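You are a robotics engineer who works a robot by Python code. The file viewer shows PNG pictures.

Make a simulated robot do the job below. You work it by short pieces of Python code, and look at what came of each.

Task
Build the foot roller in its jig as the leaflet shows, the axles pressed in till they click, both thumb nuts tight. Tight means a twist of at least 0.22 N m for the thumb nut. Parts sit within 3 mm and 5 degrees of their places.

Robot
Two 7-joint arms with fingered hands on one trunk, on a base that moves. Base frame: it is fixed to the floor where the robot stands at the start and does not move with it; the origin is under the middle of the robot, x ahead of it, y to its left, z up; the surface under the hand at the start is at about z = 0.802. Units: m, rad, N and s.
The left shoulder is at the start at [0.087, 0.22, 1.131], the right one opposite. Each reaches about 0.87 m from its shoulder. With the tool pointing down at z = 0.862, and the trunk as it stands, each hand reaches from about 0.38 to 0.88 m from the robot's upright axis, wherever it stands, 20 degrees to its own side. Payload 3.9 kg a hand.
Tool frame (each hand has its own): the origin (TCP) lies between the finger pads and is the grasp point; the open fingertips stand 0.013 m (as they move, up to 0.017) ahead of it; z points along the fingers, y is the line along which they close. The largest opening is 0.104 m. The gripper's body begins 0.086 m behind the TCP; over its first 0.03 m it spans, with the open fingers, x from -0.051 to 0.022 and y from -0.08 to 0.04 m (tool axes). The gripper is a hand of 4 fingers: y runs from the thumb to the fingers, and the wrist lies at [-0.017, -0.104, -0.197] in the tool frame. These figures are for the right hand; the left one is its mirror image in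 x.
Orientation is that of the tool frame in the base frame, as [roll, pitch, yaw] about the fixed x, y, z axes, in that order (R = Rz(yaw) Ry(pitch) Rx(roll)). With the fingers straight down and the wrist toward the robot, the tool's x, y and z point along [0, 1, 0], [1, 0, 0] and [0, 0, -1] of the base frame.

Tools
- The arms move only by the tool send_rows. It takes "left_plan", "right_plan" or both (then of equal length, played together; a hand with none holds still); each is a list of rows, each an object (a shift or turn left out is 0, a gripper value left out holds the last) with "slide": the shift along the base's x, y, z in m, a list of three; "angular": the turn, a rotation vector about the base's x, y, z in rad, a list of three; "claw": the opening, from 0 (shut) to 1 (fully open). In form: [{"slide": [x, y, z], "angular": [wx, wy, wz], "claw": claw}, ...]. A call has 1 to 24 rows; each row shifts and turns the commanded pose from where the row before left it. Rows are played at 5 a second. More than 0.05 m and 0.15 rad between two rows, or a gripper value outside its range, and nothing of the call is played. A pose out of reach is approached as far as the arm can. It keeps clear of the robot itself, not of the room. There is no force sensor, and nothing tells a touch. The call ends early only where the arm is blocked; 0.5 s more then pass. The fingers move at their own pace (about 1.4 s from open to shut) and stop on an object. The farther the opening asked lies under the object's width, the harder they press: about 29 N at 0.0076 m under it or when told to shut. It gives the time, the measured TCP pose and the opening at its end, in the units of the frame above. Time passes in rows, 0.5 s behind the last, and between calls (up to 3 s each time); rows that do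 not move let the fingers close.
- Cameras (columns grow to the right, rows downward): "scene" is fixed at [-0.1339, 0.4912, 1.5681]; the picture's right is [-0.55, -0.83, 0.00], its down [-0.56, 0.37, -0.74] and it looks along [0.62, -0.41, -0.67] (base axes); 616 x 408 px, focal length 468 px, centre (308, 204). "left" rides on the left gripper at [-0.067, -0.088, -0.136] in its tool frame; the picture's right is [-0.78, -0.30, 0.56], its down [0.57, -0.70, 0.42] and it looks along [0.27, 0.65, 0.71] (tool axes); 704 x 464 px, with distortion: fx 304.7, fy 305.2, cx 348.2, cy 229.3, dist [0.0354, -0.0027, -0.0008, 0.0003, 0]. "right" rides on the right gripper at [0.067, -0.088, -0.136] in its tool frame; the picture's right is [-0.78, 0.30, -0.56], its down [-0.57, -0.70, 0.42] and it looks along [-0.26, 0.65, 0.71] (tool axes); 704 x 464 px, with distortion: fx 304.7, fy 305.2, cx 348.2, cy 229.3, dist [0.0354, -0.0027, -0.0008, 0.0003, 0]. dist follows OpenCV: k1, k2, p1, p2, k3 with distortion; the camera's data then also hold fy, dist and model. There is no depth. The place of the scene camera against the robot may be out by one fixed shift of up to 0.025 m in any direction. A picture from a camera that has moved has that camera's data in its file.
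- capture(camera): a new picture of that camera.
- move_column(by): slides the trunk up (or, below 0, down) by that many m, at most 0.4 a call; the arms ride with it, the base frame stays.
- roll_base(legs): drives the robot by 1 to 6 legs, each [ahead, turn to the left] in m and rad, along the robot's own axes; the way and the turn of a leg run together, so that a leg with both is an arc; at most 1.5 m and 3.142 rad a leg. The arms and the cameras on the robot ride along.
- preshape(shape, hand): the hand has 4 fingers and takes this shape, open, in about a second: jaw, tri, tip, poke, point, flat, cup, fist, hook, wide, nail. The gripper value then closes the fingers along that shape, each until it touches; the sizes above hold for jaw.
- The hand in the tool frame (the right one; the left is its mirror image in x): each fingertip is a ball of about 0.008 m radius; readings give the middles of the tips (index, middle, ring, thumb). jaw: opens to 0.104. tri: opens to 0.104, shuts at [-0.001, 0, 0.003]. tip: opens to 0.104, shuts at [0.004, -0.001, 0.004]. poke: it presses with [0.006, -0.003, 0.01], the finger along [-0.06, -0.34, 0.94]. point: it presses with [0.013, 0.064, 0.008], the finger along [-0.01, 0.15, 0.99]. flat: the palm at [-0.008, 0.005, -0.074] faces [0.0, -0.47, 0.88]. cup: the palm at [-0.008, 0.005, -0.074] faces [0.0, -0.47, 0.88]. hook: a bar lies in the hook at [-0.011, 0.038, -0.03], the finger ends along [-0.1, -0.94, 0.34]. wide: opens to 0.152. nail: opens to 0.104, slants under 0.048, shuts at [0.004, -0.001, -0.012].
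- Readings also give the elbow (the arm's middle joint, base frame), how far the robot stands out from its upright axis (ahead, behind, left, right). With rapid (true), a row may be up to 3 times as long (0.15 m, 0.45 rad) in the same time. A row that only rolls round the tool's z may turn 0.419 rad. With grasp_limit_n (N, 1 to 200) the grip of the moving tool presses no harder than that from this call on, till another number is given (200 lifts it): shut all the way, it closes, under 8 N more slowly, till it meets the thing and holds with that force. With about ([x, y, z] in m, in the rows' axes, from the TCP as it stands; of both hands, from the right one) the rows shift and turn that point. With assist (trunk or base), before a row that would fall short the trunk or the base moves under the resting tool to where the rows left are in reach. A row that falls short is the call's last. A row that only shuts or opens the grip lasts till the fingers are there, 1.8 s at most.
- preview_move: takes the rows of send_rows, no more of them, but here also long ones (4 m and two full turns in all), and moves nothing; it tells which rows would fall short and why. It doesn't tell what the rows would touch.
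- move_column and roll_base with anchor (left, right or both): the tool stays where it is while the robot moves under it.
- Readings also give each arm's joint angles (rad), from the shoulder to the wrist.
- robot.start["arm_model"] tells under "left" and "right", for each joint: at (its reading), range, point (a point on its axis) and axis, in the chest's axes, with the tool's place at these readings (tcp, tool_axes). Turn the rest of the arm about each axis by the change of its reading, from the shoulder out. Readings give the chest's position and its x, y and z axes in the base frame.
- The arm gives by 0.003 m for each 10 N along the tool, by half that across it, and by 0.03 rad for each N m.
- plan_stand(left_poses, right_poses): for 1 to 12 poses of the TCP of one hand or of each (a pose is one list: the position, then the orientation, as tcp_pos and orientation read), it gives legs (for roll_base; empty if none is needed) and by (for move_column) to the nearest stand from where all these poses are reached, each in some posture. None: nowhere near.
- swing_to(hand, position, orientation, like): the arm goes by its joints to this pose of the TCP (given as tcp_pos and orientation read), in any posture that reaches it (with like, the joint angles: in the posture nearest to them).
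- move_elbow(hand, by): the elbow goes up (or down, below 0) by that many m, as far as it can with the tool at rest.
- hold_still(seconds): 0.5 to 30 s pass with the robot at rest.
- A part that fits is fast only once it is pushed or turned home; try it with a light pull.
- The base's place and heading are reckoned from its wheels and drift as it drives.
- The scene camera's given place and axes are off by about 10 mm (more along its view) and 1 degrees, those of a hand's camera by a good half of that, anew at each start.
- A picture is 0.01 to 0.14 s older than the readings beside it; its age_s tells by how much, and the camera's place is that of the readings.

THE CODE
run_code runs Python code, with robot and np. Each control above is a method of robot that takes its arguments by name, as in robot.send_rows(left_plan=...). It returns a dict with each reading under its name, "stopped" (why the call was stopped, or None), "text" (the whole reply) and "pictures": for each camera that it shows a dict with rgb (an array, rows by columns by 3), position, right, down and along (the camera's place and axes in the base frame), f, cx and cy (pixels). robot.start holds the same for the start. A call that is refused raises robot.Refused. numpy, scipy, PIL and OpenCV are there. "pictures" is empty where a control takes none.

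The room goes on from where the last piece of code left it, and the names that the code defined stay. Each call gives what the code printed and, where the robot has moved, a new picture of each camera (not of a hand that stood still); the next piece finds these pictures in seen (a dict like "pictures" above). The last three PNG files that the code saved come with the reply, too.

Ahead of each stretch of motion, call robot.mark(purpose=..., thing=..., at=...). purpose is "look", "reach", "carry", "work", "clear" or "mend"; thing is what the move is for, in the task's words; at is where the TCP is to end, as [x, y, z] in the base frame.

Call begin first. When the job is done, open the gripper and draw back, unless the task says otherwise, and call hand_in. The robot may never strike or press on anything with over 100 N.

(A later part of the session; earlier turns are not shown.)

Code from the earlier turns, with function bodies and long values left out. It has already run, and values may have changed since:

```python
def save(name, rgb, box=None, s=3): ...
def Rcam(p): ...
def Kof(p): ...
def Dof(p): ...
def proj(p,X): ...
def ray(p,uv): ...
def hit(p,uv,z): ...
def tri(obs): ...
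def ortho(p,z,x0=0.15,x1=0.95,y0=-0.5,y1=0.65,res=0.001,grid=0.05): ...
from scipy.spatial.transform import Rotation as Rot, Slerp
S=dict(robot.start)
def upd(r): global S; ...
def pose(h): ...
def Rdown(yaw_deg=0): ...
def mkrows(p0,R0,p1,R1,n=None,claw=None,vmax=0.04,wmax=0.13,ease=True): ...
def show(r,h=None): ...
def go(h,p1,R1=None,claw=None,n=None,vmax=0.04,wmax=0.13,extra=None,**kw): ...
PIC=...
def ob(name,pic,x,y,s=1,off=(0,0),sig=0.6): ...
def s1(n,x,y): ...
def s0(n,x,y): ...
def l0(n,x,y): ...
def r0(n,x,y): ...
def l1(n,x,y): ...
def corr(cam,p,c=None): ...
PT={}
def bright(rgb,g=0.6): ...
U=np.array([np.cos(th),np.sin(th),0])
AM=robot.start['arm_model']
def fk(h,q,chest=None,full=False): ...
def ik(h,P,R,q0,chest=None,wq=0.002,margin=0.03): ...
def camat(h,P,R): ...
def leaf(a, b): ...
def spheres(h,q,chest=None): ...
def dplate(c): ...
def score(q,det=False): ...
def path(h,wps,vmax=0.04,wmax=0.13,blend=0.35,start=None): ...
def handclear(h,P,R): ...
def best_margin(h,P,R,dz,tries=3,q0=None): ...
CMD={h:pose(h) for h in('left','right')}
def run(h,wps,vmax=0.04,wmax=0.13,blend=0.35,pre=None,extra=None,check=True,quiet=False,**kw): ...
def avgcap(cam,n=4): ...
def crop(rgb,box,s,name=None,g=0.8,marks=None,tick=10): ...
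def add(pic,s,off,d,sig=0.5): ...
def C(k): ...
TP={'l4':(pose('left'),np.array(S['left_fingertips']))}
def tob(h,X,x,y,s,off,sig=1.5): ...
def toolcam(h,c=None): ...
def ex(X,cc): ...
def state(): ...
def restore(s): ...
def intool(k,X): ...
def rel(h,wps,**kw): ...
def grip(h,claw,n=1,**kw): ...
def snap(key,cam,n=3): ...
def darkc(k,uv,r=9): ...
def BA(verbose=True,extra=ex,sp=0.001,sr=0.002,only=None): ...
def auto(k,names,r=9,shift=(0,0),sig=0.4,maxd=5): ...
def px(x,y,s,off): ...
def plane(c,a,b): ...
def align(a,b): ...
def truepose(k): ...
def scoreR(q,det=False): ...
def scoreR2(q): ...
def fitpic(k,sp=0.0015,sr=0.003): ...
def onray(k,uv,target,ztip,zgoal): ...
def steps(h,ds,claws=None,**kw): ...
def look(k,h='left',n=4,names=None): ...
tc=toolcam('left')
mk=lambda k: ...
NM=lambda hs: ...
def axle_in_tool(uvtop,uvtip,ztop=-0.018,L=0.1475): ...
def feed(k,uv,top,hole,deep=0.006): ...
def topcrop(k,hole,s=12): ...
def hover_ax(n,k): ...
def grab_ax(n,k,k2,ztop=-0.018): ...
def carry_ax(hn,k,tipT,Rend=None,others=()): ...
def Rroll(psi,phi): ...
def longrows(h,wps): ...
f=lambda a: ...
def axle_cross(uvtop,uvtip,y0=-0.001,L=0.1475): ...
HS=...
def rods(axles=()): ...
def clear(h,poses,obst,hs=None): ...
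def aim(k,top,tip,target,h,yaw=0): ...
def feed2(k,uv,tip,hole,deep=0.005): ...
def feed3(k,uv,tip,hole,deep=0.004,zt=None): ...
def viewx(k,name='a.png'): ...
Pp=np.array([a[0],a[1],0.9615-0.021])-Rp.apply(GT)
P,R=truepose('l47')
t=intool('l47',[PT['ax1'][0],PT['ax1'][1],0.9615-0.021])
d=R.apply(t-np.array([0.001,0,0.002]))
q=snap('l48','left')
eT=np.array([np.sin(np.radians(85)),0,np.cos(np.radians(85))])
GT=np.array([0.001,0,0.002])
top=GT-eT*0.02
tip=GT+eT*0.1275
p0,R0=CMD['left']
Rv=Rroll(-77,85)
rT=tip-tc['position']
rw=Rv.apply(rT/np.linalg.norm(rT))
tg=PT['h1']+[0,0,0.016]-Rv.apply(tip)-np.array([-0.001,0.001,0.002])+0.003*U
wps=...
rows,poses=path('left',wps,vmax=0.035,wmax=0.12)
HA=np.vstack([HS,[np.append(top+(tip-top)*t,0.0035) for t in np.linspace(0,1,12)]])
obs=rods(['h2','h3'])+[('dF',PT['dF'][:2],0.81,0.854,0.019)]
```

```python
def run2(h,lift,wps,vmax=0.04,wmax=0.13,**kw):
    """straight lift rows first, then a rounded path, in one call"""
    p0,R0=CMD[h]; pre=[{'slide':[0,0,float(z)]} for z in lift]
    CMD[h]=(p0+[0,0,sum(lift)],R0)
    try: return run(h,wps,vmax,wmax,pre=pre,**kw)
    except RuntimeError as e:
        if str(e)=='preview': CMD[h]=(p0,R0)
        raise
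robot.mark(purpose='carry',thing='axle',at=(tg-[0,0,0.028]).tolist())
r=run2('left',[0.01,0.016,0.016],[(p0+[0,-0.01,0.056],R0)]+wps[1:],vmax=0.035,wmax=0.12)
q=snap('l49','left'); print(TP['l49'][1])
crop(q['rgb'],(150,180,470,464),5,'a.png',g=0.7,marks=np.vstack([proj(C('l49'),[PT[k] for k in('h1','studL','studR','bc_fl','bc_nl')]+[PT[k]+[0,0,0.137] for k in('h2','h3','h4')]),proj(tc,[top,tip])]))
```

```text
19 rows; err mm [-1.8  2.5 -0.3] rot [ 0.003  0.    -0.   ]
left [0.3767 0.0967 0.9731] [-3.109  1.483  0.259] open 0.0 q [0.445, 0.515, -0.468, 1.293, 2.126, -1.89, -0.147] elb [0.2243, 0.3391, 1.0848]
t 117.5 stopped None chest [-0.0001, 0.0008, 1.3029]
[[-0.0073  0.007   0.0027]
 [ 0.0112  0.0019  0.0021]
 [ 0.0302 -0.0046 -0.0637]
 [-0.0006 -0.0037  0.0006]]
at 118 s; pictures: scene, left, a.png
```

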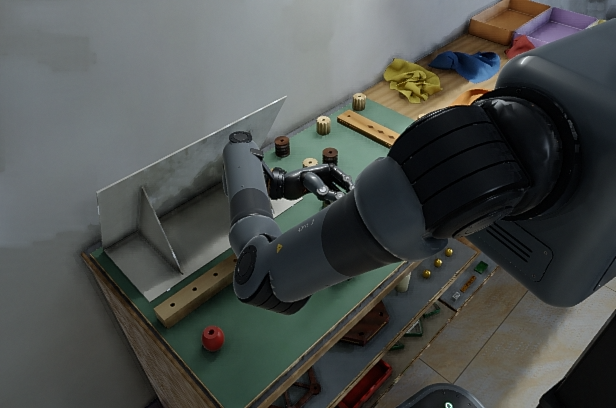

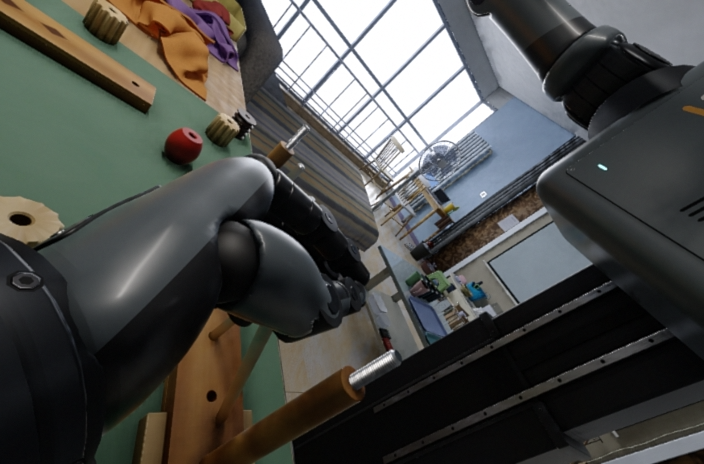

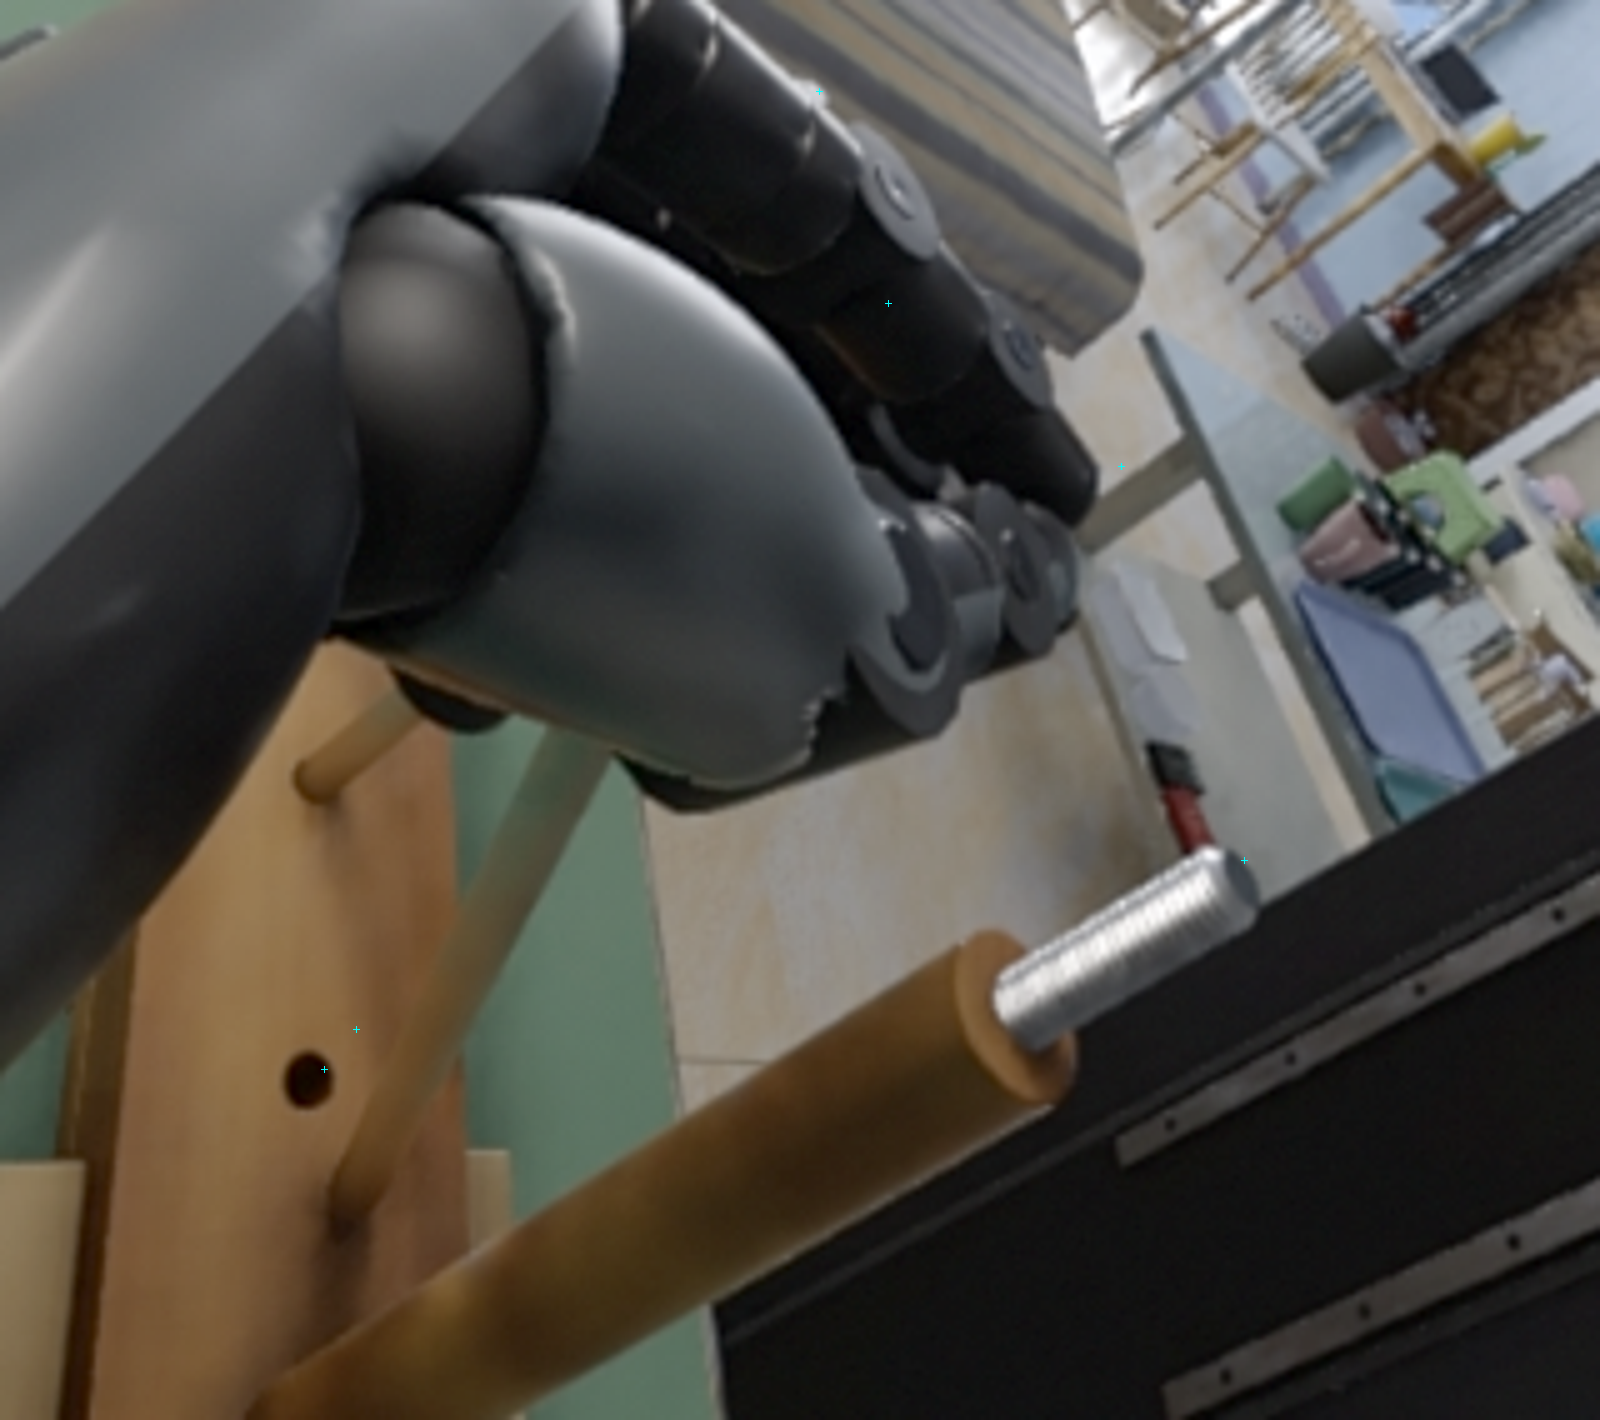

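```python
auto('l49',['h1'],9,(-3,2),0.3); auto('l49',['rR','railN','lG'],5,(-1,1),0.8,maxd=7); auto('l49',['lE'],13,(-2,1),0.8,maxd=8)
add('l49',5,(150,180),dict(studL=(1238,872),h2=(313,780)),0.8); add('l49',1,(0,0),dict(studR=(305.5,126.5)),1.0)
fitpic('l49'); P,R=truepose('l49'); cl=C('l49')
ta=px(357,1187,5,(150,180)); tb=px(578,745,5,(150,180))
for z in(0.8318,0.835,0.84):
    T=hit(cl,ta,z); print('tip',T,T-PT['h1'],intool('l49',T))
T=hit(cl,ta,0.8318); n_=plane(cl,ta,tb); a_=ray(cl,ta); b_=np.cross(n_,a_); b_*=np.sign(b_[2])
for ang in(25,30,35,40,45,50):
    dd=-a_*np.cos(np.radians(ang))+b_*np.sin(np.radians(ang)); X=T+0.1475*dd; print(ang,np.degrees(np.arccos(dd[2])).round(1),'top',X,intool('l49',X),proj(cl,X).round(0),'at x=.011',intool('l49',T+0.12*dd))
qr=snap('r49','right'); qs=snap('s49','scene')
crop(qs['rgb'],(260,140,380,240),10,'a.png',g=0.6)
crop(qr['rgb'],(0,260,160,440),6,'b.png',g=0.7)
crop(q['rgb'],(190,380,250,440),16,'c.png',g=0.75)
```

```text
h1 [211.2 395.7] [-0.1  0.2] 94
rR [192.  135.1] [-0.6 -0.8] 23
railN [134.9  83.5] [-0.6 -1.3] 18
lG [224.1 129.1] [-4.2  6.2] 25
lE [ 20.8 219. ] [-0.8 -0.4] 224
fit l49 [ 0.5 -0.5  0.7  2.6  3.1 -2.7] res [ 0.2 -0.1  0.1  0.3  0.1  0.5 -1.4  0.1 -0.8  0.3  0.4  0.1  1.3 -0.4]
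tip [0.3625 0.1074 0.8318] [-0.0102  0.0132  0.0011] [ 0.1421 -0.0155  0.0243]
tip [0.3643 0.1089 0.835 ] [-0.0084  0.0147  0.0043] [ 0.1391 -0.0166  0.0218]
tip [0.3672 0.1113 0.84  ] [-0.0055  0.0171  0.0093] [ 0.1344 -0.0182  0.0181]
25 21.5 top [0.4165 0.105  0.9691] [ 0.0099 -0.0007 -0.0395] [[290. 279.]] at x=.011 [ 0.0346 -0.0034 -0.0276]
30 20.6 top [0.4124 0.0928 0.9698] [ 0.0086  0.0102 -0.0328] [[297. 265.]] at x=.011 [ 0.0335  0.0055 -0.0222]
35 20.9 top [0.408  0.0807 0.9696] [ 0.0082  0.021  -0.0258] [[302. 254.]] at x=.011 [ 0.0332  0.0142 -0.0164]
40 22.3 top [0.4032 0.0688 0.9682] [ 0.0089  0.0315 -0.0183] [[306. 246.]] at x=.011 [ 0.0337  0.0227 -0.0104]
45 24.6 top [0.3981 0.0573 0.9659] [ 0.0106  0.0416 -0.0105] [[309. 241.]] at x=.011 [ 0.0351  0.0309 -0.004 ]
50 27.6 top [0.3927 0.0461 0.9625] [ 0.0133  0.0512 -0.0025] [[310. 238.]] at x=.011 [0.0373 0.0388 0.0025]
at 118 s; pictures: a.png, b.png, c.png
```

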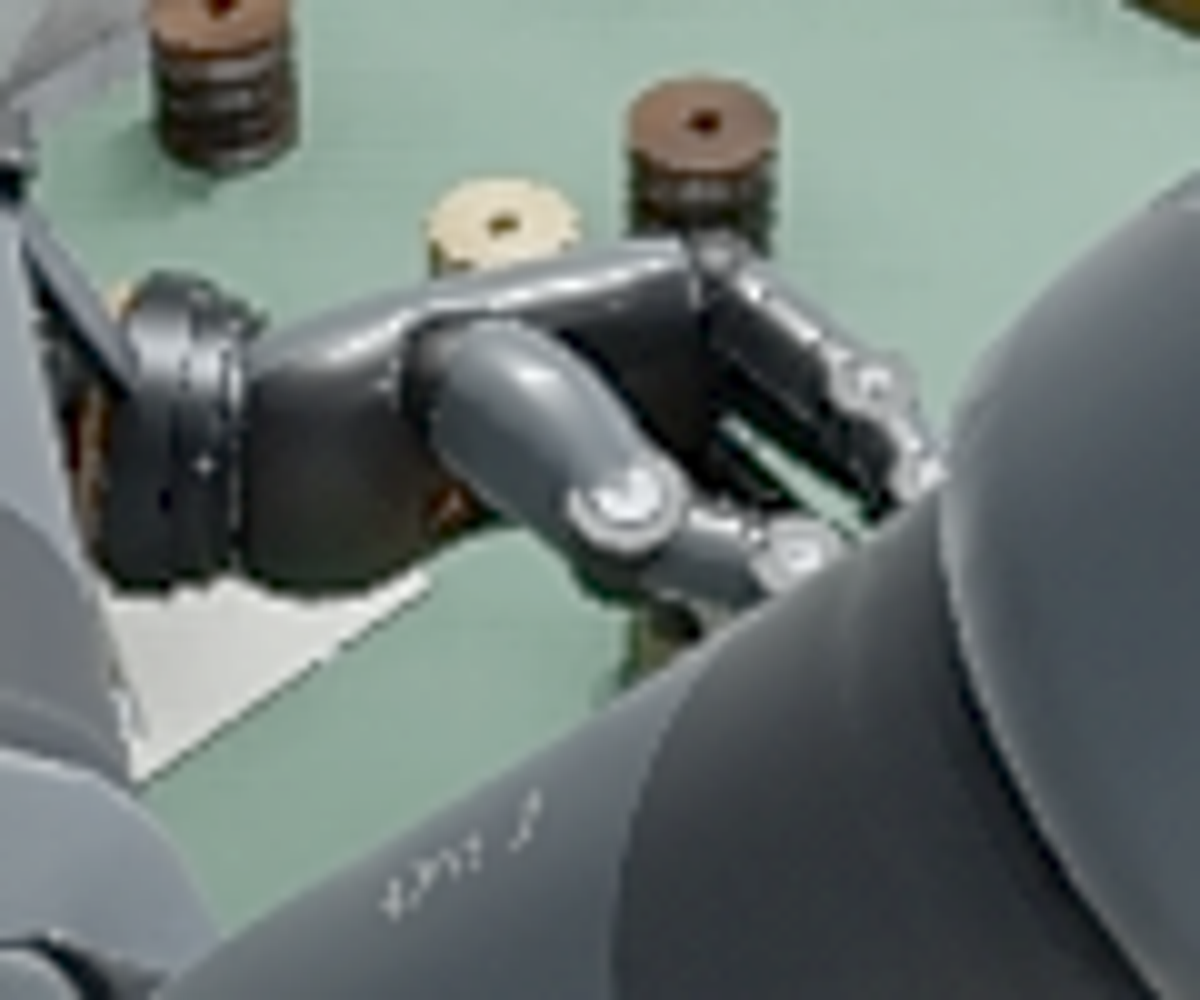

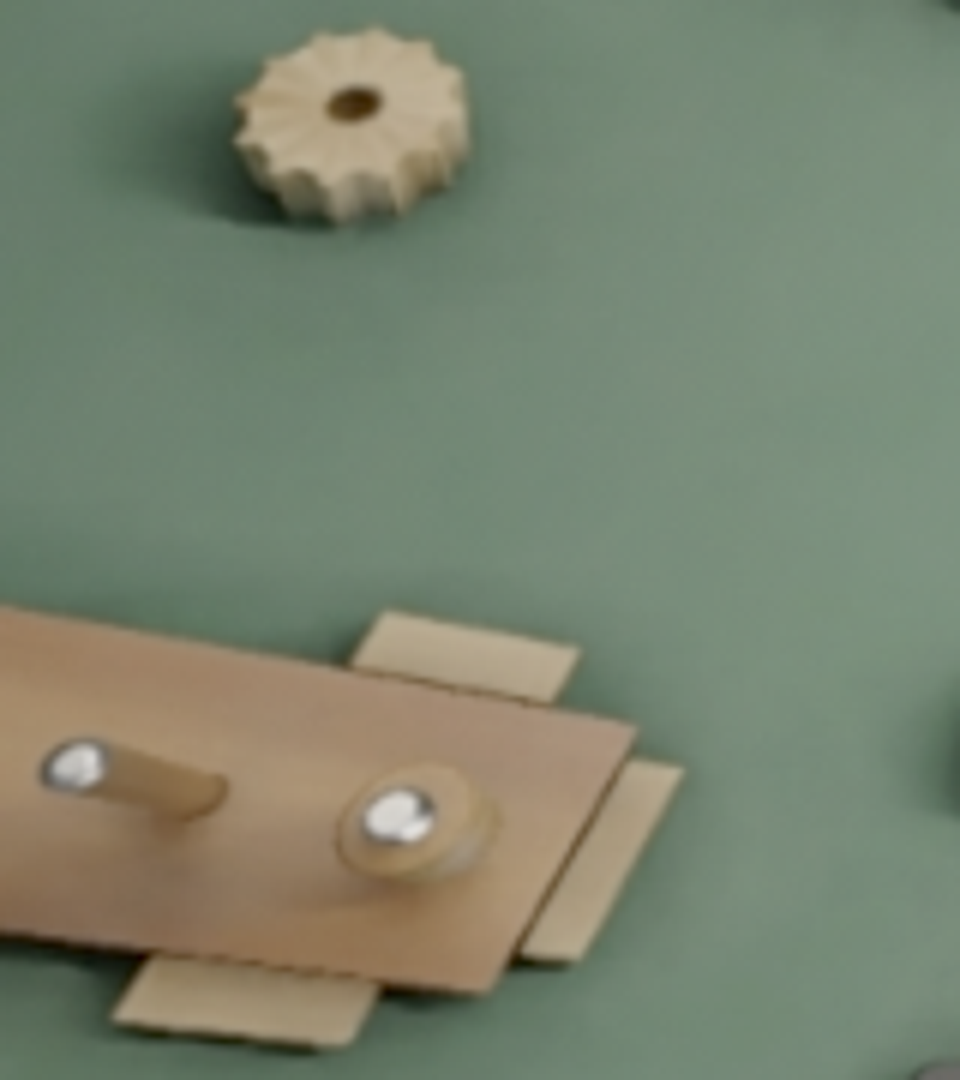

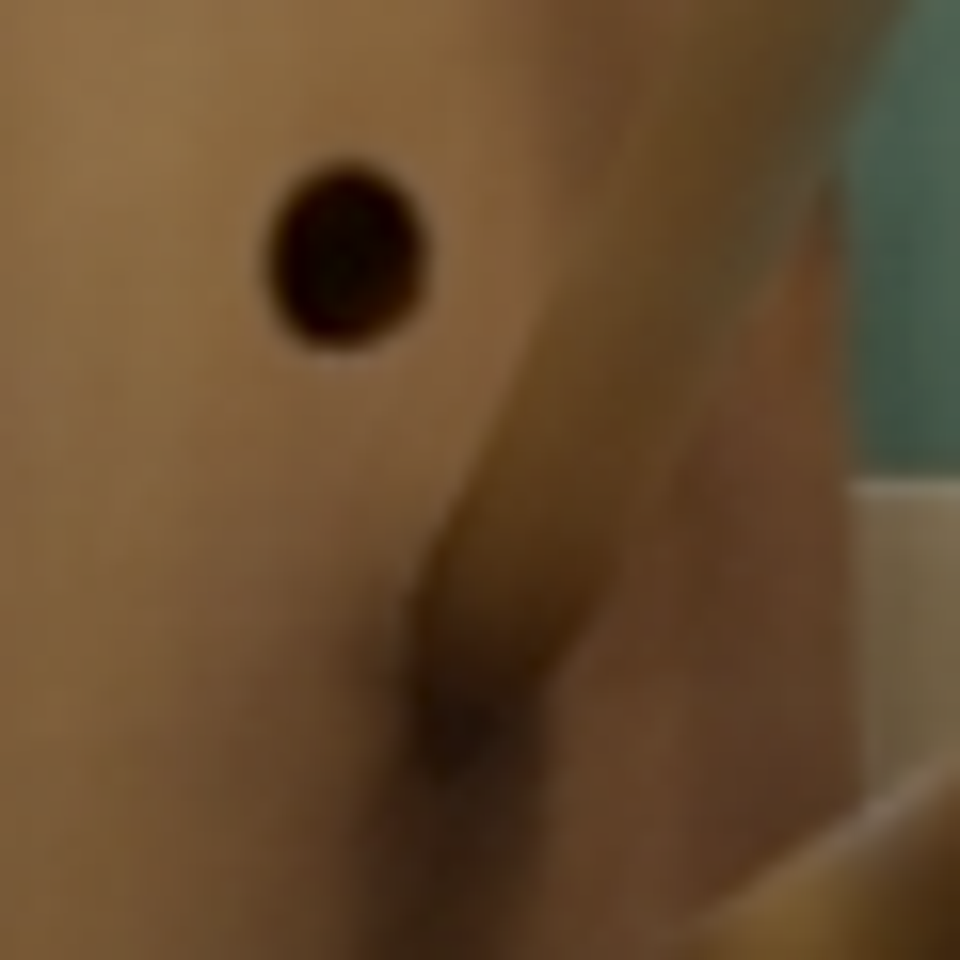

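```python
import inspect
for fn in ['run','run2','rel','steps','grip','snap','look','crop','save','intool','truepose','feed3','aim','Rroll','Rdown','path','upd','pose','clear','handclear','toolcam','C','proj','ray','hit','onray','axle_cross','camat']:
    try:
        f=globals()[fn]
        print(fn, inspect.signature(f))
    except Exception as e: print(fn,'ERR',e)
print({k:(np.round(v,4).tolist()) for k,v in PT.items()})
print(S.keys())
```

```text
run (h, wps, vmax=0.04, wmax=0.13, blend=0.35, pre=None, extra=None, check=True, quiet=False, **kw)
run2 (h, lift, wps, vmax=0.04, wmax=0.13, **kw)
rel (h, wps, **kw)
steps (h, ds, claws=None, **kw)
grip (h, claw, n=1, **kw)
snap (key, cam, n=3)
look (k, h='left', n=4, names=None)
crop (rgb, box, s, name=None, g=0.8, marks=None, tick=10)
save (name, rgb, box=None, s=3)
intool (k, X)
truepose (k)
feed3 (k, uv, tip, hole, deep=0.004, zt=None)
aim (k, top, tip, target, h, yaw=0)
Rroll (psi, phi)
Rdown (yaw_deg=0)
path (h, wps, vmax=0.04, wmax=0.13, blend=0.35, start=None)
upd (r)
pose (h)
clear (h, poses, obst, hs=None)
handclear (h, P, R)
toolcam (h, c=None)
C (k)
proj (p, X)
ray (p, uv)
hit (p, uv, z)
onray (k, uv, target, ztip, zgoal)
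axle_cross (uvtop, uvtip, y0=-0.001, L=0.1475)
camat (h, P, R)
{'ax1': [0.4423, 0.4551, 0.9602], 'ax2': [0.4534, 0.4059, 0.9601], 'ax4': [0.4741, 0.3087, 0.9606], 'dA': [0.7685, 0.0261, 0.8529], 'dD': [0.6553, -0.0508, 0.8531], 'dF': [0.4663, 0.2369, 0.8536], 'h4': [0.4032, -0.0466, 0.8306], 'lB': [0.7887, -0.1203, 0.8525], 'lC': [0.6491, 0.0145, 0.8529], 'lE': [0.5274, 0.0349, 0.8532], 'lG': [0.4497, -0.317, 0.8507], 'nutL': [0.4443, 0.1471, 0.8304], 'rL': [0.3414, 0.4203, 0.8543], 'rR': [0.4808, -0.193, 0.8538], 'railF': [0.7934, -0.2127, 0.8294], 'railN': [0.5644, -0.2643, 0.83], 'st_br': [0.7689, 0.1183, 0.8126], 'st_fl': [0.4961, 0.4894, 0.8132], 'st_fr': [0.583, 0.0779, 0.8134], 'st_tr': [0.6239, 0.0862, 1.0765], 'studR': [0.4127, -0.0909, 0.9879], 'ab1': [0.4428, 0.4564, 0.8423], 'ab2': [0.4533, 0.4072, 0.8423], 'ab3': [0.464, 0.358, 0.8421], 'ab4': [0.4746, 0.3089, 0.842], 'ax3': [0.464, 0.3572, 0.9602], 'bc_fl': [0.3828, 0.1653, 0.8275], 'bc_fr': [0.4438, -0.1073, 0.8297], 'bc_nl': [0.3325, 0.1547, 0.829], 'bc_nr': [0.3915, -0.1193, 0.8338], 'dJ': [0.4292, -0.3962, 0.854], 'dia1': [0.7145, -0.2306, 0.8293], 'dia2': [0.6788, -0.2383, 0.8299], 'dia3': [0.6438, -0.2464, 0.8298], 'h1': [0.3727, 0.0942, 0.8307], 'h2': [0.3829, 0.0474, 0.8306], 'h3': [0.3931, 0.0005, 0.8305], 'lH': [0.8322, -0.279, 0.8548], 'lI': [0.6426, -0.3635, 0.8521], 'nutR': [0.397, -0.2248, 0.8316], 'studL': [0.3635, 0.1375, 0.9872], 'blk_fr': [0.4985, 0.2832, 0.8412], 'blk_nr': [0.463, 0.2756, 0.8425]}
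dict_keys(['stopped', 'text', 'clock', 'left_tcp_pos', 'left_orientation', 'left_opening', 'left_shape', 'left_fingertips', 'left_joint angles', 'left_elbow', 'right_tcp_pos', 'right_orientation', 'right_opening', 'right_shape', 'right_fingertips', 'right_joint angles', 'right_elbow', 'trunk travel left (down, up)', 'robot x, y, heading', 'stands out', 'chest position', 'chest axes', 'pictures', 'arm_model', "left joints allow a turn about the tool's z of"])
at 118 s; pictures: none, as the robot has not moved
```

```python
snap('l50','left',4); snap('s50','scene',4); snap('r50','right',4)
from PIL import Image
save('l50',PIC['l50']['rgb'],s=2)
save('r50',PIC['r50']['rgb'],s=2)
save('s50',PIC['s50']['rgb'],s=2)
print(S['left_tcp_pos'],S['left_orientation'],S['left_fingertips'],S['left_opening'],S['left_joint angles'])
print(CMD)
```

```text
Traceback (most recent call last):
  File "code89", line 4, in <module>
    save('l50',PIC['l50']['rgb'],s=2)
               ~~~~~~~~~~^^^^^^^
TypeError: tuple indices must be integers or slices, not str
at 118 s; pictures: none, as the robot has not moved
```

```python
print(type(PIC['l50']),len(PIC['l50']),[type(x) for x in PIC['l50']])
for x in PIC['l50']:
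    if isinstance(x,dict): print(x.keys())
    else: print(x)
print(C('l50').keys())
print(TP['l50'])
import dis
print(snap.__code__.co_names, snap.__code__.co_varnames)
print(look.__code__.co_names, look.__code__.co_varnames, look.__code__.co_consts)
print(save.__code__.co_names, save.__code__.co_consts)
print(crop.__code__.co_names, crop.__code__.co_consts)
```

```text
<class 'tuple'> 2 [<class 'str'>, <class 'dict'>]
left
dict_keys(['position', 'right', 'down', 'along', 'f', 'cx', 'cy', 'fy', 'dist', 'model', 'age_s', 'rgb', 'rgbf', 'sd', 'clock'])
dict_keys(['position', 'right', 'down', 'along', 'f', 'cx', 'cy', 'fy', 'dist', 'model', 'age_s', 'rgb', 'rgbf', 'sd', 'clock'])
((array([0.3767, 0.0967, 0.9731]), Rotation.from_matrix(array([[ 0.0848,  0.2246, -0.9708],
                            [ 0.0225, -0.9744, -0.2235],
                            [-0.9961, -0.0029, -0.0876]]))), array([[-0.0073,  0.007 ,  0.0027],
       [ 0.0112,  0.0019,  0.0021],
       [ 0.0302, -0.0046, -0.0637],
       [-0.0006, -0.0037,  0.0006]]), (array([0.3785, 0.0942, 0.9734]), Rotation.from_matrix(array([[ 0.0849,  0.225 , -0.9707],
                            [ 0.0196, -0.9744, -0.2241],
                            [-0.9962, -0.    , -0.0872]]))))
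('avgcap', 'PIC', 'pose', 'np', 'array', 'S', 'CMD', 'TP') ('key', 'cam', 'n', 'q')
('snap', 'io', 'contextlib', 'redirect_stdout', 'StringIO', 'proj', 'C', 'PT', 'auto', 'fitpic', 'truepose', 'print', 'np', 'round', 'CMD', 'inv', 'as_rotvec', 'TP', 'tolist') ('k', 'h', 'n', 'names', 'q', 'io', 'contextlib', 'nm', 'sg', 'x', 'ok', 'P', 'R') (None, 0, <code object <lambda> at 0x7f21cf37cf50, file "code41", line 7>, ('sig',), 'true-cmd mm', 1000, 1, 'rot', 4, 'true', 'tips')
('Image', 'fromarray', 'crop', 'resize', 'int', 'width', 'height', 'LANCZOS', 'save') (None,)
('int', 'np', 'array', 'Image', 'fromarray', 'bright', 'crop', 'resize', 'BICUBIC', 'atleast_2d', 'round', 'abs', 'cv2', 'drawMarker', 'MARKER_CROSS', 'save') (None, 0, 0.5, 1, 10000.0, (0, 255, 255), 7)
at 118 s; pictures: none, as the robot has not moved
```

```python
def img(k): return PIC[k][1]['rgb']
Image.fromarray(bright(img('l50'))).resize((1408,928),Image.BICUBIC).save('l50.png')
Image.fromarray(bright(img('r50'))).resize((1408,928),Image.BICUBIC).save('r50.png')
Image.fromarray(bright(img('s50'))).resize((1232,816),Image.BICUBIC).save('s50.png')
print(S['left_tcp_pos'],S['left_orientation'],S['left_fingertips'],S['left_opening'],S['left_joint angles'])
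print(S['text'])
```

```text
[0.3767, 0.0967, 0.9731] [-3.109, 1.483, 0.259] [[-0.0073, 0.007, 0.0027], [0.0112, 0.0019, 0.0021], [0.0302, -0.0046, -0.0637], [-0.0006, -0.0037, 0.0006]] 0.0 [0.445, 0.515, -0.468, 1.293, 2.126, -1.89, -0.147]
clock: 117.5
left_tcp_pos: [0.3767, 0.0967, 0.9731]
left_orientation: [-3.109, 1.483, 0.259]
left_opening: 0.0
left_shape: tri
left_fingertips: [[-0.0073, 0.007, 0.0027], [0.0112, 0.0019, 0.0021], [0.0302, -0.0046, -0.0637], [-0.0006, -0.0037, 0.0006]]
left_joint angles: [0.445, 0.515, -0.468, 1.293, 2.126, -1.89, -0.147]
left_elbow: [0.2243, 0.3391, 1.0848]
right_tcp_pos: [0.5021, -0.1957, 1.311]
right_orientation: [-3.142, 0.001, 1.571]
right_opening: 0.1035
right_shape: jaw
right_fingertips: [[0.0121, 0.0586, 0.0025], [-0.0114, 0.0603, 0.0036], [-0.0346, 0.06, 0.0002], [-0.0003, -0.0596, 0.0007]]
right_joint angles: [1.094, 1.323, -0.368, 1.932, -1.796, 1.717, -2.396]
right_elbow: [0.2428, -0.4652, 1.3399]
left joints allow a turn about the tool's z of: [0.524, -2.793]
trunk travel left (down, up): [-0.755, 0.185]
robot x, y, heading: [0.0012, -0.0002, 0.002]
stands out: [0.598, 0.235, 0.419, 0.542]
chest position: [-0.0001, 0.0008, 1.3029]
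chest axes: [[1.0, 0.0, -0.0002], [0.0, 1.0, 0.0001], [0.0002, -0.0001, 1.0]]
at 118 s; pictures: l50.png, r50.png, s50.png
```

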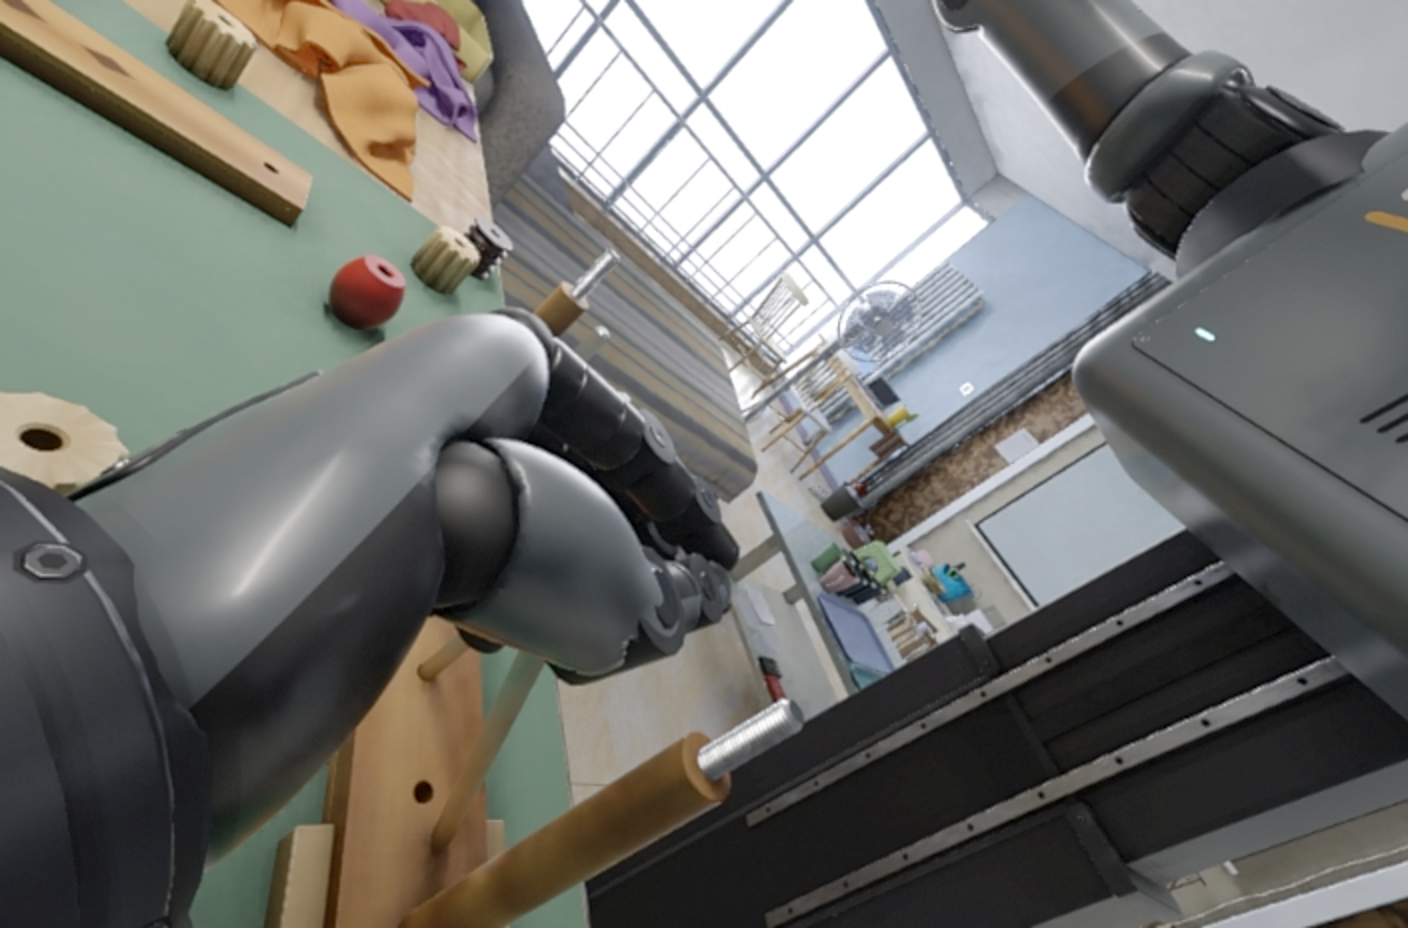

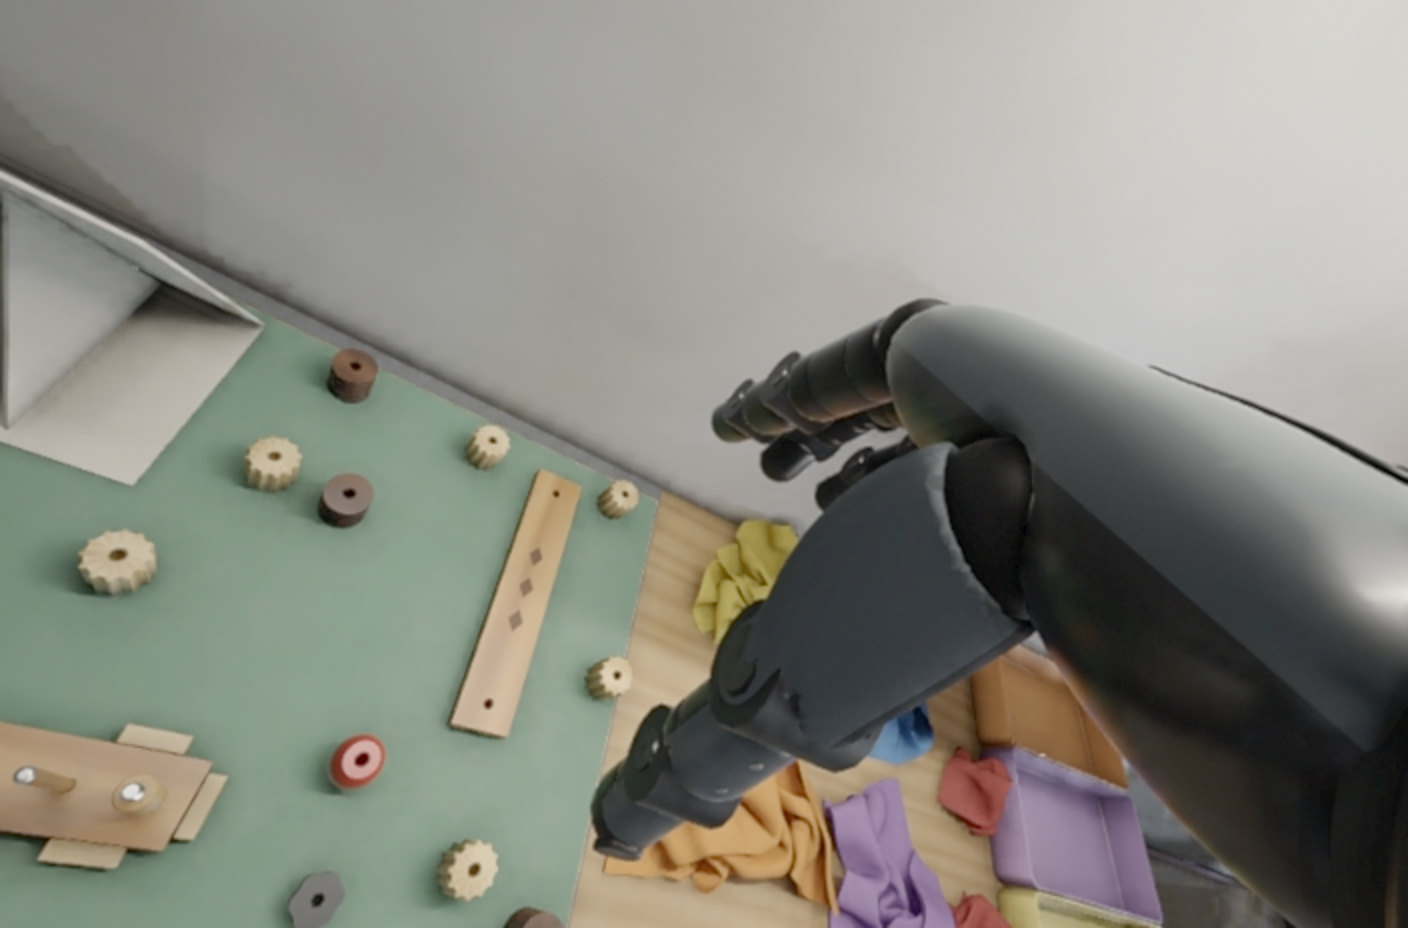

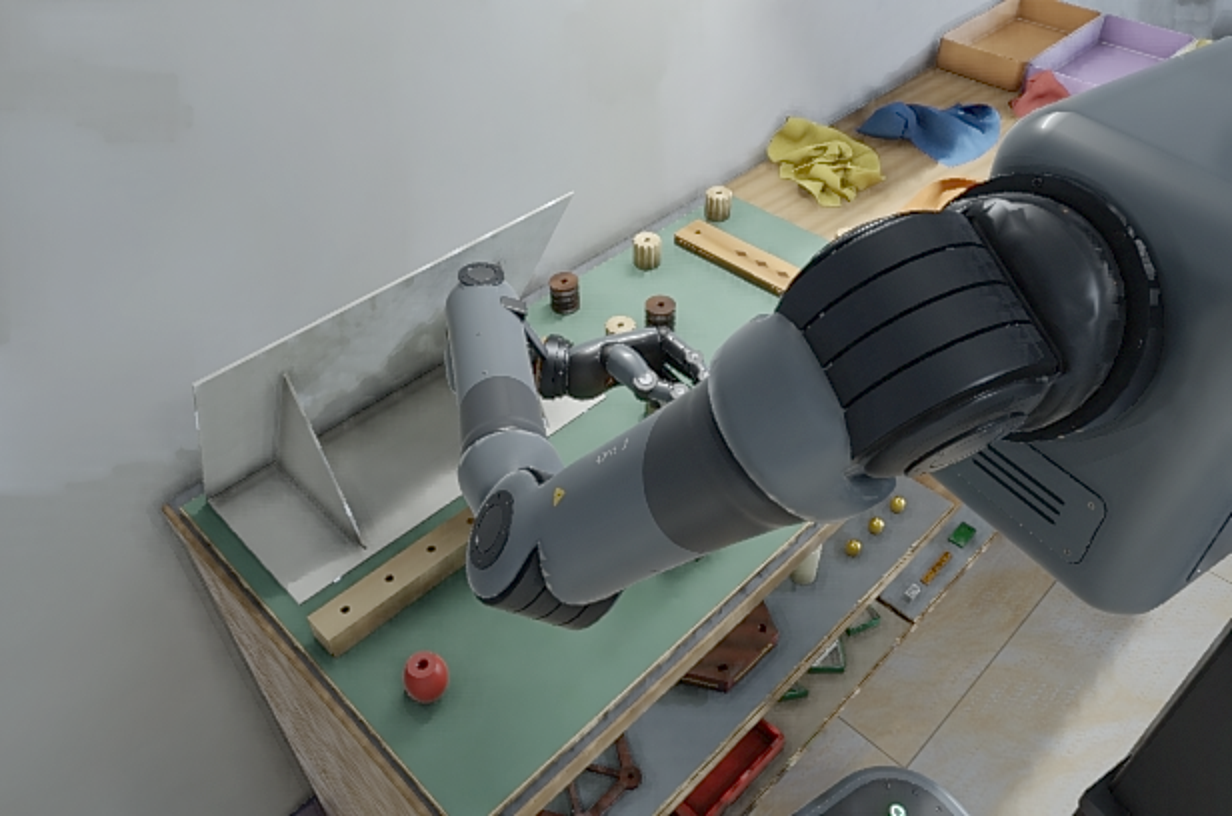

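```python
print(np.round(AM['right']['range'],2)); print(np.round(AM['right']['axis'],2)); print(np.round(AM['right']['point'],3)); print(AM['right']['at'])
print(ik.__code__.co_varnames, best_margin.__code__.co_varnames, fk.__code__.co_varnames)
qR=np.array(S['right_joint angles'])
print(fk('right',qR))
print(rods(['h2','h3','h4']))
for (psi,phi) in [(0,0),(90,0),(90,60),(-77,85)]:
    print(psi,phi,np.round(Rroll(psi,phi).as_matrix().T,2).tolist())
print(best_margin('right',np.array([0.38,0.1,0.88]),Rroll(100,65),0.18))
print(ik('right',np.array([0.38,0.1,0.88]),Rroll(100,65),qR))
```

```text
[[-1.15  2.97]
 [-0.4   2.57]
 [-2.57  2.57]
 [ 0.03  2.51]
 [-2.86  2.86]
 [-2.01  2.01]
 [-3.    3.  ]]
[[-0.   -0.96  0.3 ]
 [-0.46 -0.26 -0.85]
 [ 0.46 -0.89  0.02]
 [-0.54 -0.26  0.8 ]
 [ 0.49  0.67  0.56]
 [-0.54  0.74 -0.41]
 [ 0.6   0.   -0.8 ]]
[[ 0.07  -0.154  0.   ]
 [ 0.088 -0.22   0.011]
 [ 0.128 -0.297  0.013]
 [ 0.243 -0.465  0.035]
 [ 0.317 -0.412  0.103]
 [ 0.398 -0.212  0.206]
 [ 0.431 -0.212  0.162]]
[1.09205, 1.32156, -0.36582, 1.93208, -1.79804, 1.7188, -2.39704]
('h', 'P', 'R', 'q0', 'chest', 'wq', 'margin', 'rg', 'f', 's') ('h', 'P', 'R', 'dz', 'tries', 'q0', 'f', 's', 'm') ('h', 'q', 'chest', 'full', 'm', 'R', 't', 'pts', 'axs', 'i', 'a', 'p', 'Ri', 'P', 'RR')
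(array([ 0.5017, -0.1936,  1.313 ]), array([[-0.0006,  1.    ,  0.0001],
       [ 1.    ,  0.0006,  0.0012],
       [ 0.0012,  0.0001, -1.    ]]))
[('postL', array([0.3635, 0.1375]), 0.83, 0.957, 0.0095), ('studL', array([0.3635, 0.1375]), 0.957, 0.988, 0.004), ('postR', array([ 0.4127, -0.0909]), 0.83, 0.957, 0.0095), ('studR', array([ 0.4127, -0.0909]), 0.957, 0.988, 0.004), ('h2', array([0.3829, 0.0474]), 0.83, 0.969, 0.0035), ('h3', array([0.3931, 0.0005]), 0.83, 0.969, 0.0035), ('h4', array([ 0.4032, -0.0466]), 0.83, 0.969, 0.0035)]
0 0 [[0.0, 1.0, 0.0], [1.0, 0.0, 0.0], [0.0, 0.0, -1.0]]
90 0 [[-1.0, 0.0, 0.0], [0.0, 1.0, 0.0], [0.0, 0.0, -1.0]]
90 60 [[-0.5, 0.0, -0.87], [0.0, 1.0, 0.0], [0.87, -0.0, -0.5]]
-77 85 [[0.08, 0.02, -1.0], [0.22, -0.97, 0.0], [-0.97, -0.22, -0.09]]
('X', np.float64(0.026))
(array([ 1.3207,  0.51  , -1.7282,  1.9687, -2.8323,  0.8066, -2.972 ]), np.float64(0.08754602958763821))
at 118 s; pictures: none, as the robot has not moved
```

```python
from scipy.optimize import least_squares
def ikms(h,P,R,n=25,chest=None,seed=0):
    rng=np.random.default_rng(seed); rg=np.array(AM[h]['range']); out=[]
    Rm=R.as_matrix()
    def f(q):
        p,RR=fk(h,q,chest)
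        m=np.minimum(q-rg[:,0],rg[:,1]-q)
        return np.concatenate([(p-P)*10,Rot.from_matrix(RR@Rm.T).as_rotvec(),0.02*np.maximum(0.5-m,0)])
    for i in range(n):
        q0=rg[:,0]+(0.1+0.8*rng.random(7))*(rg[:,1]-rg[:,0])
        s=least_squares(f,q0,bounds=(rg[:,0]+0.01,rg[:,1]-0.01),max_nfev=60)
        e=np.linalg.norm(s.fun[:6])
        if e<0.01:
            m=np.minimum(s.x-rg[:,0],rg[:,1]-s.x).min()
            if not any(np.abs(s.x-o[1]).max()<0.5 for o in out): out.append((m,s.x))
    out.sort(key=lambda x:-x[0]); return out
tipA=np.array([0.3625,0.1074,0.8318]); topA=np.array([0.413,0.098,0.969]); dA_=(topA-tipA)/np.linalg.norm(topA-tipA)
G=tipA+0.055*dA_; print(G)
o=fk('right',qR,full=True); print(len(o)); print(o[2] if len(o)>2 else None)
for psi,phi in [(101.8,65),(101.8,80),(115,65),(125,65),(101.8,45)]:
    R=Rroll(psi,phi)
    sol=ikms('right',G,R,n=14)
    print(psi,phi,clear('right',[(G,R)],rods(['h2','h3','h4'])))
    for m,q in sol[:3]:
        o=fk('right',q,full=True)
        print('   ',round(m,2),np.round(q,2),np.round(np.array(o[2])[[3,5]],3).tolist())
```

```text
[0.3815 0.1039 0.8833]
4
[[ 0.0697 -0.1527  1.303 ]
 [ 0.0879 -0.219   1.3136]
 [ 0.1281 -0.2958  1.3157]
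 [ 0.2426 -0.4639  1.3385]
 [ 0.3166 -0.4114  1.406 ]
 [ 0.3973 -0.2107  1.5095]
 [ 0.4304 -0.2106  1.4655]]
101.8 65 {'plate': (0.283, 1), 'wall': (0.403, 1), 'table': (0.033, 18), 'postL': (-0.005, 13), 'studL': (0.017, 13), 'postR': (0.119, 19), 'studR': (0.123, 19), 'h2': (0.016, 4), 'h3': (0.056, 4), 'h4': (0.095, 17)}
    0.72 [ 0.25  0.6  -1.39  1.79 -1.08 -0.45  0.3 ] [[0.151, -0.357, 1.058], [0.235, -0.033, 0.981]]
    0.67 [-0.22  0.35 -1.06  1.85 -0.54 -0.24 -0.75] [[0.015, -0.295, 1.027], [0.235, -0.033, 0.982]]
    0.57 [-0.4   0.17 -0.68  1.77 -2.13  0.32  0.65] [[-0.027, -0.249, 1.029], [0.235, -0.033, 0.981]]
101.8 80 {'plate': (0.284, 1), 'wall': (0.406, 1), 'table': (-0.006, 18), 'postL': (-0.004, 7), 'studL': (0.028, 13), 'postR': (0.13, 18), 'studR': (0.141, 17), 'h2': (0.019, 4), 'h3': (0.058, 4), 'h4': (0.103, 5)}
    0.88 [ 0.45  0.59 -1.59  1.64 -1.53 -0.69  0.75] [[0.201, -0.349, 1.074], [0.216, -0.037, 0.934]]
    0.79 [ 0.04  0.51 -1.12  1.65 -2.07 -0.31  0.92] [[0.094, -0.34, 1.038], [0.216, -0.037, 0.934]]
    0.58 [-0.45  0.19 -0.89  1.94  0.73 -0.12 -2.4 ] [[-0.047, -0.247, 1.036], [0.216, -0.037, 0.934]]
115 65 {'plate': (0.285, 1), 'wall': (0.405, 2), 'table': (0.033, 18), 'postL': (-0.001, 7), 'studL': (0.021, 13), 'postR': (0.078, 19), 'studR': (0.081, 19), 'h2': (0.004, 4), 'h3': (0.042, 5), 'h4': (0.067, 17)}
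    0.75 [ 0.37  0.69 -1.36  1.76 -1.37 -0.16  0.65] [[0.183, -0.378, 1.083], [0.271, -0.063, 0.981]]
    0.72 [ 0.17  0.63 -1.25  1.8  -0.89 -0.1  -0.02] [[0.13, -0.367, 1.058], [0.27, -0.063, 0.981]]
    0.7 [-0.25  0.29 -0.7   1.74 -1.85  0.47  0.5 ] [[0.015, -0.287, 1.025], [0.271, -0.063, 0.981]]
125 65 {'plate': (0.287, 1), 'wall': (0.403, 2), 'table': (0.033, 18), 'postL': (0.003, 7), 'studL': (0.024, 13), 'postR': (0.046, 19), 'studR': (0.049, 19), 'h2': (-0.004, 4), 'h3': (0.027, 17), 'h4': (0.045, 19)}
    0.76 [-0.14  0.36 -0.72  1.7  -1.69  0.6   0.39] [[0.047, -0.305, 1.025], [0.301, -0.08, 0.981]]
    0.7 [ 0.29  0.7  -1.32  1.81 -0.56  0.03 -0.28] [[0.163, -0.381, 1.077], [0.301, -0.08, 0.982]]
    0.53 [ 0.7   0.77 -1.47  1.78 -2.33 -0.08  1.86] [[0.26, -0.381, 1.142], [0.301, -0.08, 0.982]]
101.8 45 {'plate': (0.269, 13), 'wall': (0.401, 1), 'table': (0.054, 0), 'postL': (-0.008, 9), 'studL': (0.003, 12), 'postR': (0.101, 19), 'studR': (0.094, 19), 'h2': (0.009, 4), 'h3': (0.043, 17), 'h4': (0.076, 17)}
    0.55 [ 0.63  0.66 -1.62  1.97 -0.36 -0.62  0.19] [[0.246, -0.36, 1.111], [0.278, -0.024, 1.034]]
    0.49 [-0.11  0.32 -1.04  2.02  0.04 -0.72 -1.  ] [[0.052, -0.288, 1.02], [0.278, -0.024, 1.034]]
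    0.27 [-0.28  0.13 -0.6   1.9  -2.59  0.79  1.37] [[0.01, -0.24, 1.019], [0.278, -0.024, 1.034]]
at 118 s; pictures: none, as the robot has not moved
```

```python
for k in ['l49']:
    c=C(k)
    for uv in [(585/2,890/2),(556/2,690/2),(500/2,290/2)]:
        X=hit(c,np.array(uv),0.812); print(np.round(X,3), 'u rel h1',round(float((X-PT['h1'])@U),3))
print(np.abs(img('l49').astype(float)-img('l50')).mean())
def swingsim(h,q0,q1,n=25):
    ps=[]
    for t in np.linspace(0,1,n):
        p,R=fk(h,q0+(q1-q0)*t); ps.append((p,Rot.from_matrix(R)))
    return ps
Rg=Rroll(110,69)
zt=Rg.as_matrix()[:,2]
for Pm in [G-0.07*zt, G-0.08*zt+np.array([0,0,0.08]),np.array([0.33,0.0,1.08])]:
    sol=ikms('right',Pm,Rg,n=14)
    print('P',np.round(Pm,3))
    for m,q in sol[:4]:
        ps=swingsim('right',qR,q)
        o=fk('right',q,full=True)
        cl=clear('right',ps,rods(['h2','h3','h4']))
        print('   ',round(m,2),np.round(q,2),np.round(np.array(o[2])[[3,5]],3).tolist(),{k:v[0] for k,v in cl.items()})
        print('       ',np.round([p for p,_ in ps[::4]],2).tolist())
```

```text
[0.277 0.107 0.812] u rel h1 -0.092
[0.298 0.016 0.812] u rel h1 -0.088
[ 0.389 -0.396  0.812] u rel h1 -0.08
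1.212043658568443
P [0.32  0.082 0.908]
    0.56 [ 0.17  0.78 -1.39  1.95 -1.39 -0.34  0.46] [[0.125, -0.402, 1.081], [0.189, -0.077, 0.994]] {'plate': 0.136, 'wall': 0.273, 'table': 0.048, 'postL': 0.027, 'studL': 0.035, 'postR': -0.004, 'studR': -0.015, 'h2': -0.009, 'h3': -0.012, 'h4': 0.014}
        [[0.5, -0.19, 1.31], [0.52, -0.1, 1.22], [0.51, -0.03, 1.14], [0.48, 0.03, 1.08], [0.45, 0.06, 1.02], [0.39, 0.07, 0.96], [0.32, 0.08, 0.91]]
    0.5 [-0.65  0.21 -0.65  1.92 -1.81  0.49  0.14] [[-0.098, -0.252, 1.063], [0.189, -0.077, 0.994]] {'plate': 0.181, 'wall': 0.284, 'table': 0.048, 'postL': 0.033, 'studL': 0.044, 'postR': -0.001, 'studR': -0.012, 'h2': -0.003, 'h3': -0.011, 'h4': -0.011}
        [[0.5, -0.19, 1.31], [0.51, -0.12, 1.19], [0.48, -0.05, 1.08], [0.44, 0.01, 1.01], [0.39, 0.05, 0.97], [0.36, 0.07, 0.94], [0.32, 0.08, 0.91]]
    0.49 [-0.31  0.57 -1.1   2.03 -0.59 -0.12 -0.76] [[-0.01, -0.352, 1.055], [0.189, -0.077, 0.994]] {'plate': 0.188, 'wall': 0.3, 'table': 0.048, 'postL': 0.031, 'studL': 0.036, 'postR': 0.004, 'studR': -0.006, 'h2': 0.008, 'h3': 0.03, 'h4': 0.021}
        [[0.5, -0.19, 1.31], [0.48, -0.09, 1.2], [0.43, -0.01, 1.15], [0.4, 0.05, 1.12], [0.4, 0.07, 1.08], [0.39, 0.07, 1.01], [0.32, 0.08, 0.91]]
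    0.37 [-0.43  0.48 -1.04  2.14  0.07 -0.24 -1.54] [[-0.046, -0.327, 1.056], [0.189, -0.077, 0.995]] {'plate': 0.181, 'wall': 0.309, 'table': 0.048, 'postL': 0.038, 'studL': 0.046, 'postR': 0.013, 'studR': -0.003, 'h2': -0.006, 'h3': 0.021, 'h4': 0.035}
        [[0.5, -0.19, 1.31], [0.45, -0.08, 1.21], [0.39, 0.01, 1.19], [0.39, 0.05, 1.2], [0.42, 0.05, 1.16], [0.42, 0.05, 1.03], [0.32, 0.08, 0.91]]
P [0.311 0.078 0.992]
    0.29 [-0.67  0.29 -0.65  2.23 -2.17  0.57  0.6 ] [[-0.104, -0.272, 1.071], [0.18, -0.081, 1.078]] {'plate': 0.19, 'wall': 0.29, 'table': 0.13, 'postL': 0.05, 'studL': 0.049, 'postR': 0.025, 'studR': 0.006, 'h2': 0.002, 'h3': 0.004, 'h4': 0.006}
        [[0.5, -0.19, 1.31], [0.51, -0.12, 1.18], [0.47, -0.05, 1.08], [0.42, 0.01, 1.02], [0.37, 0.05, 0.99], [0.33, 0.07, 0.99], [0.31, 0.08, 0.99]]
    0.25 [ 0.19  0.85 -1.44  2.27 -0.93 -0.49 -0.04] [[0.126, -0.419, 1.096], [0.18, -0.081, 1.078]] {'plate': 0.183, 'wall': 0.296, 'table': 0.131, 'postL': 0.057, 'studL': 0.045, 'postR': 0.069, 'studR': 0.047, 'h2': 0.055, 'h3': 0.079, 'h4': 0.062}
        [[0.5, -0.19, 1.31], [0.49, -0.09, 1.22], [0.45, 0.0, 1.16], [0.41, 0.06, 1.14], [0.39, 0.09, 1.12], [0.36, 0.09, 1.06], [0.31, 0.08, 0.99]]
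P [0.33 0.   1.08]
at 118 s; pictures: none, as the robot has not moved
```

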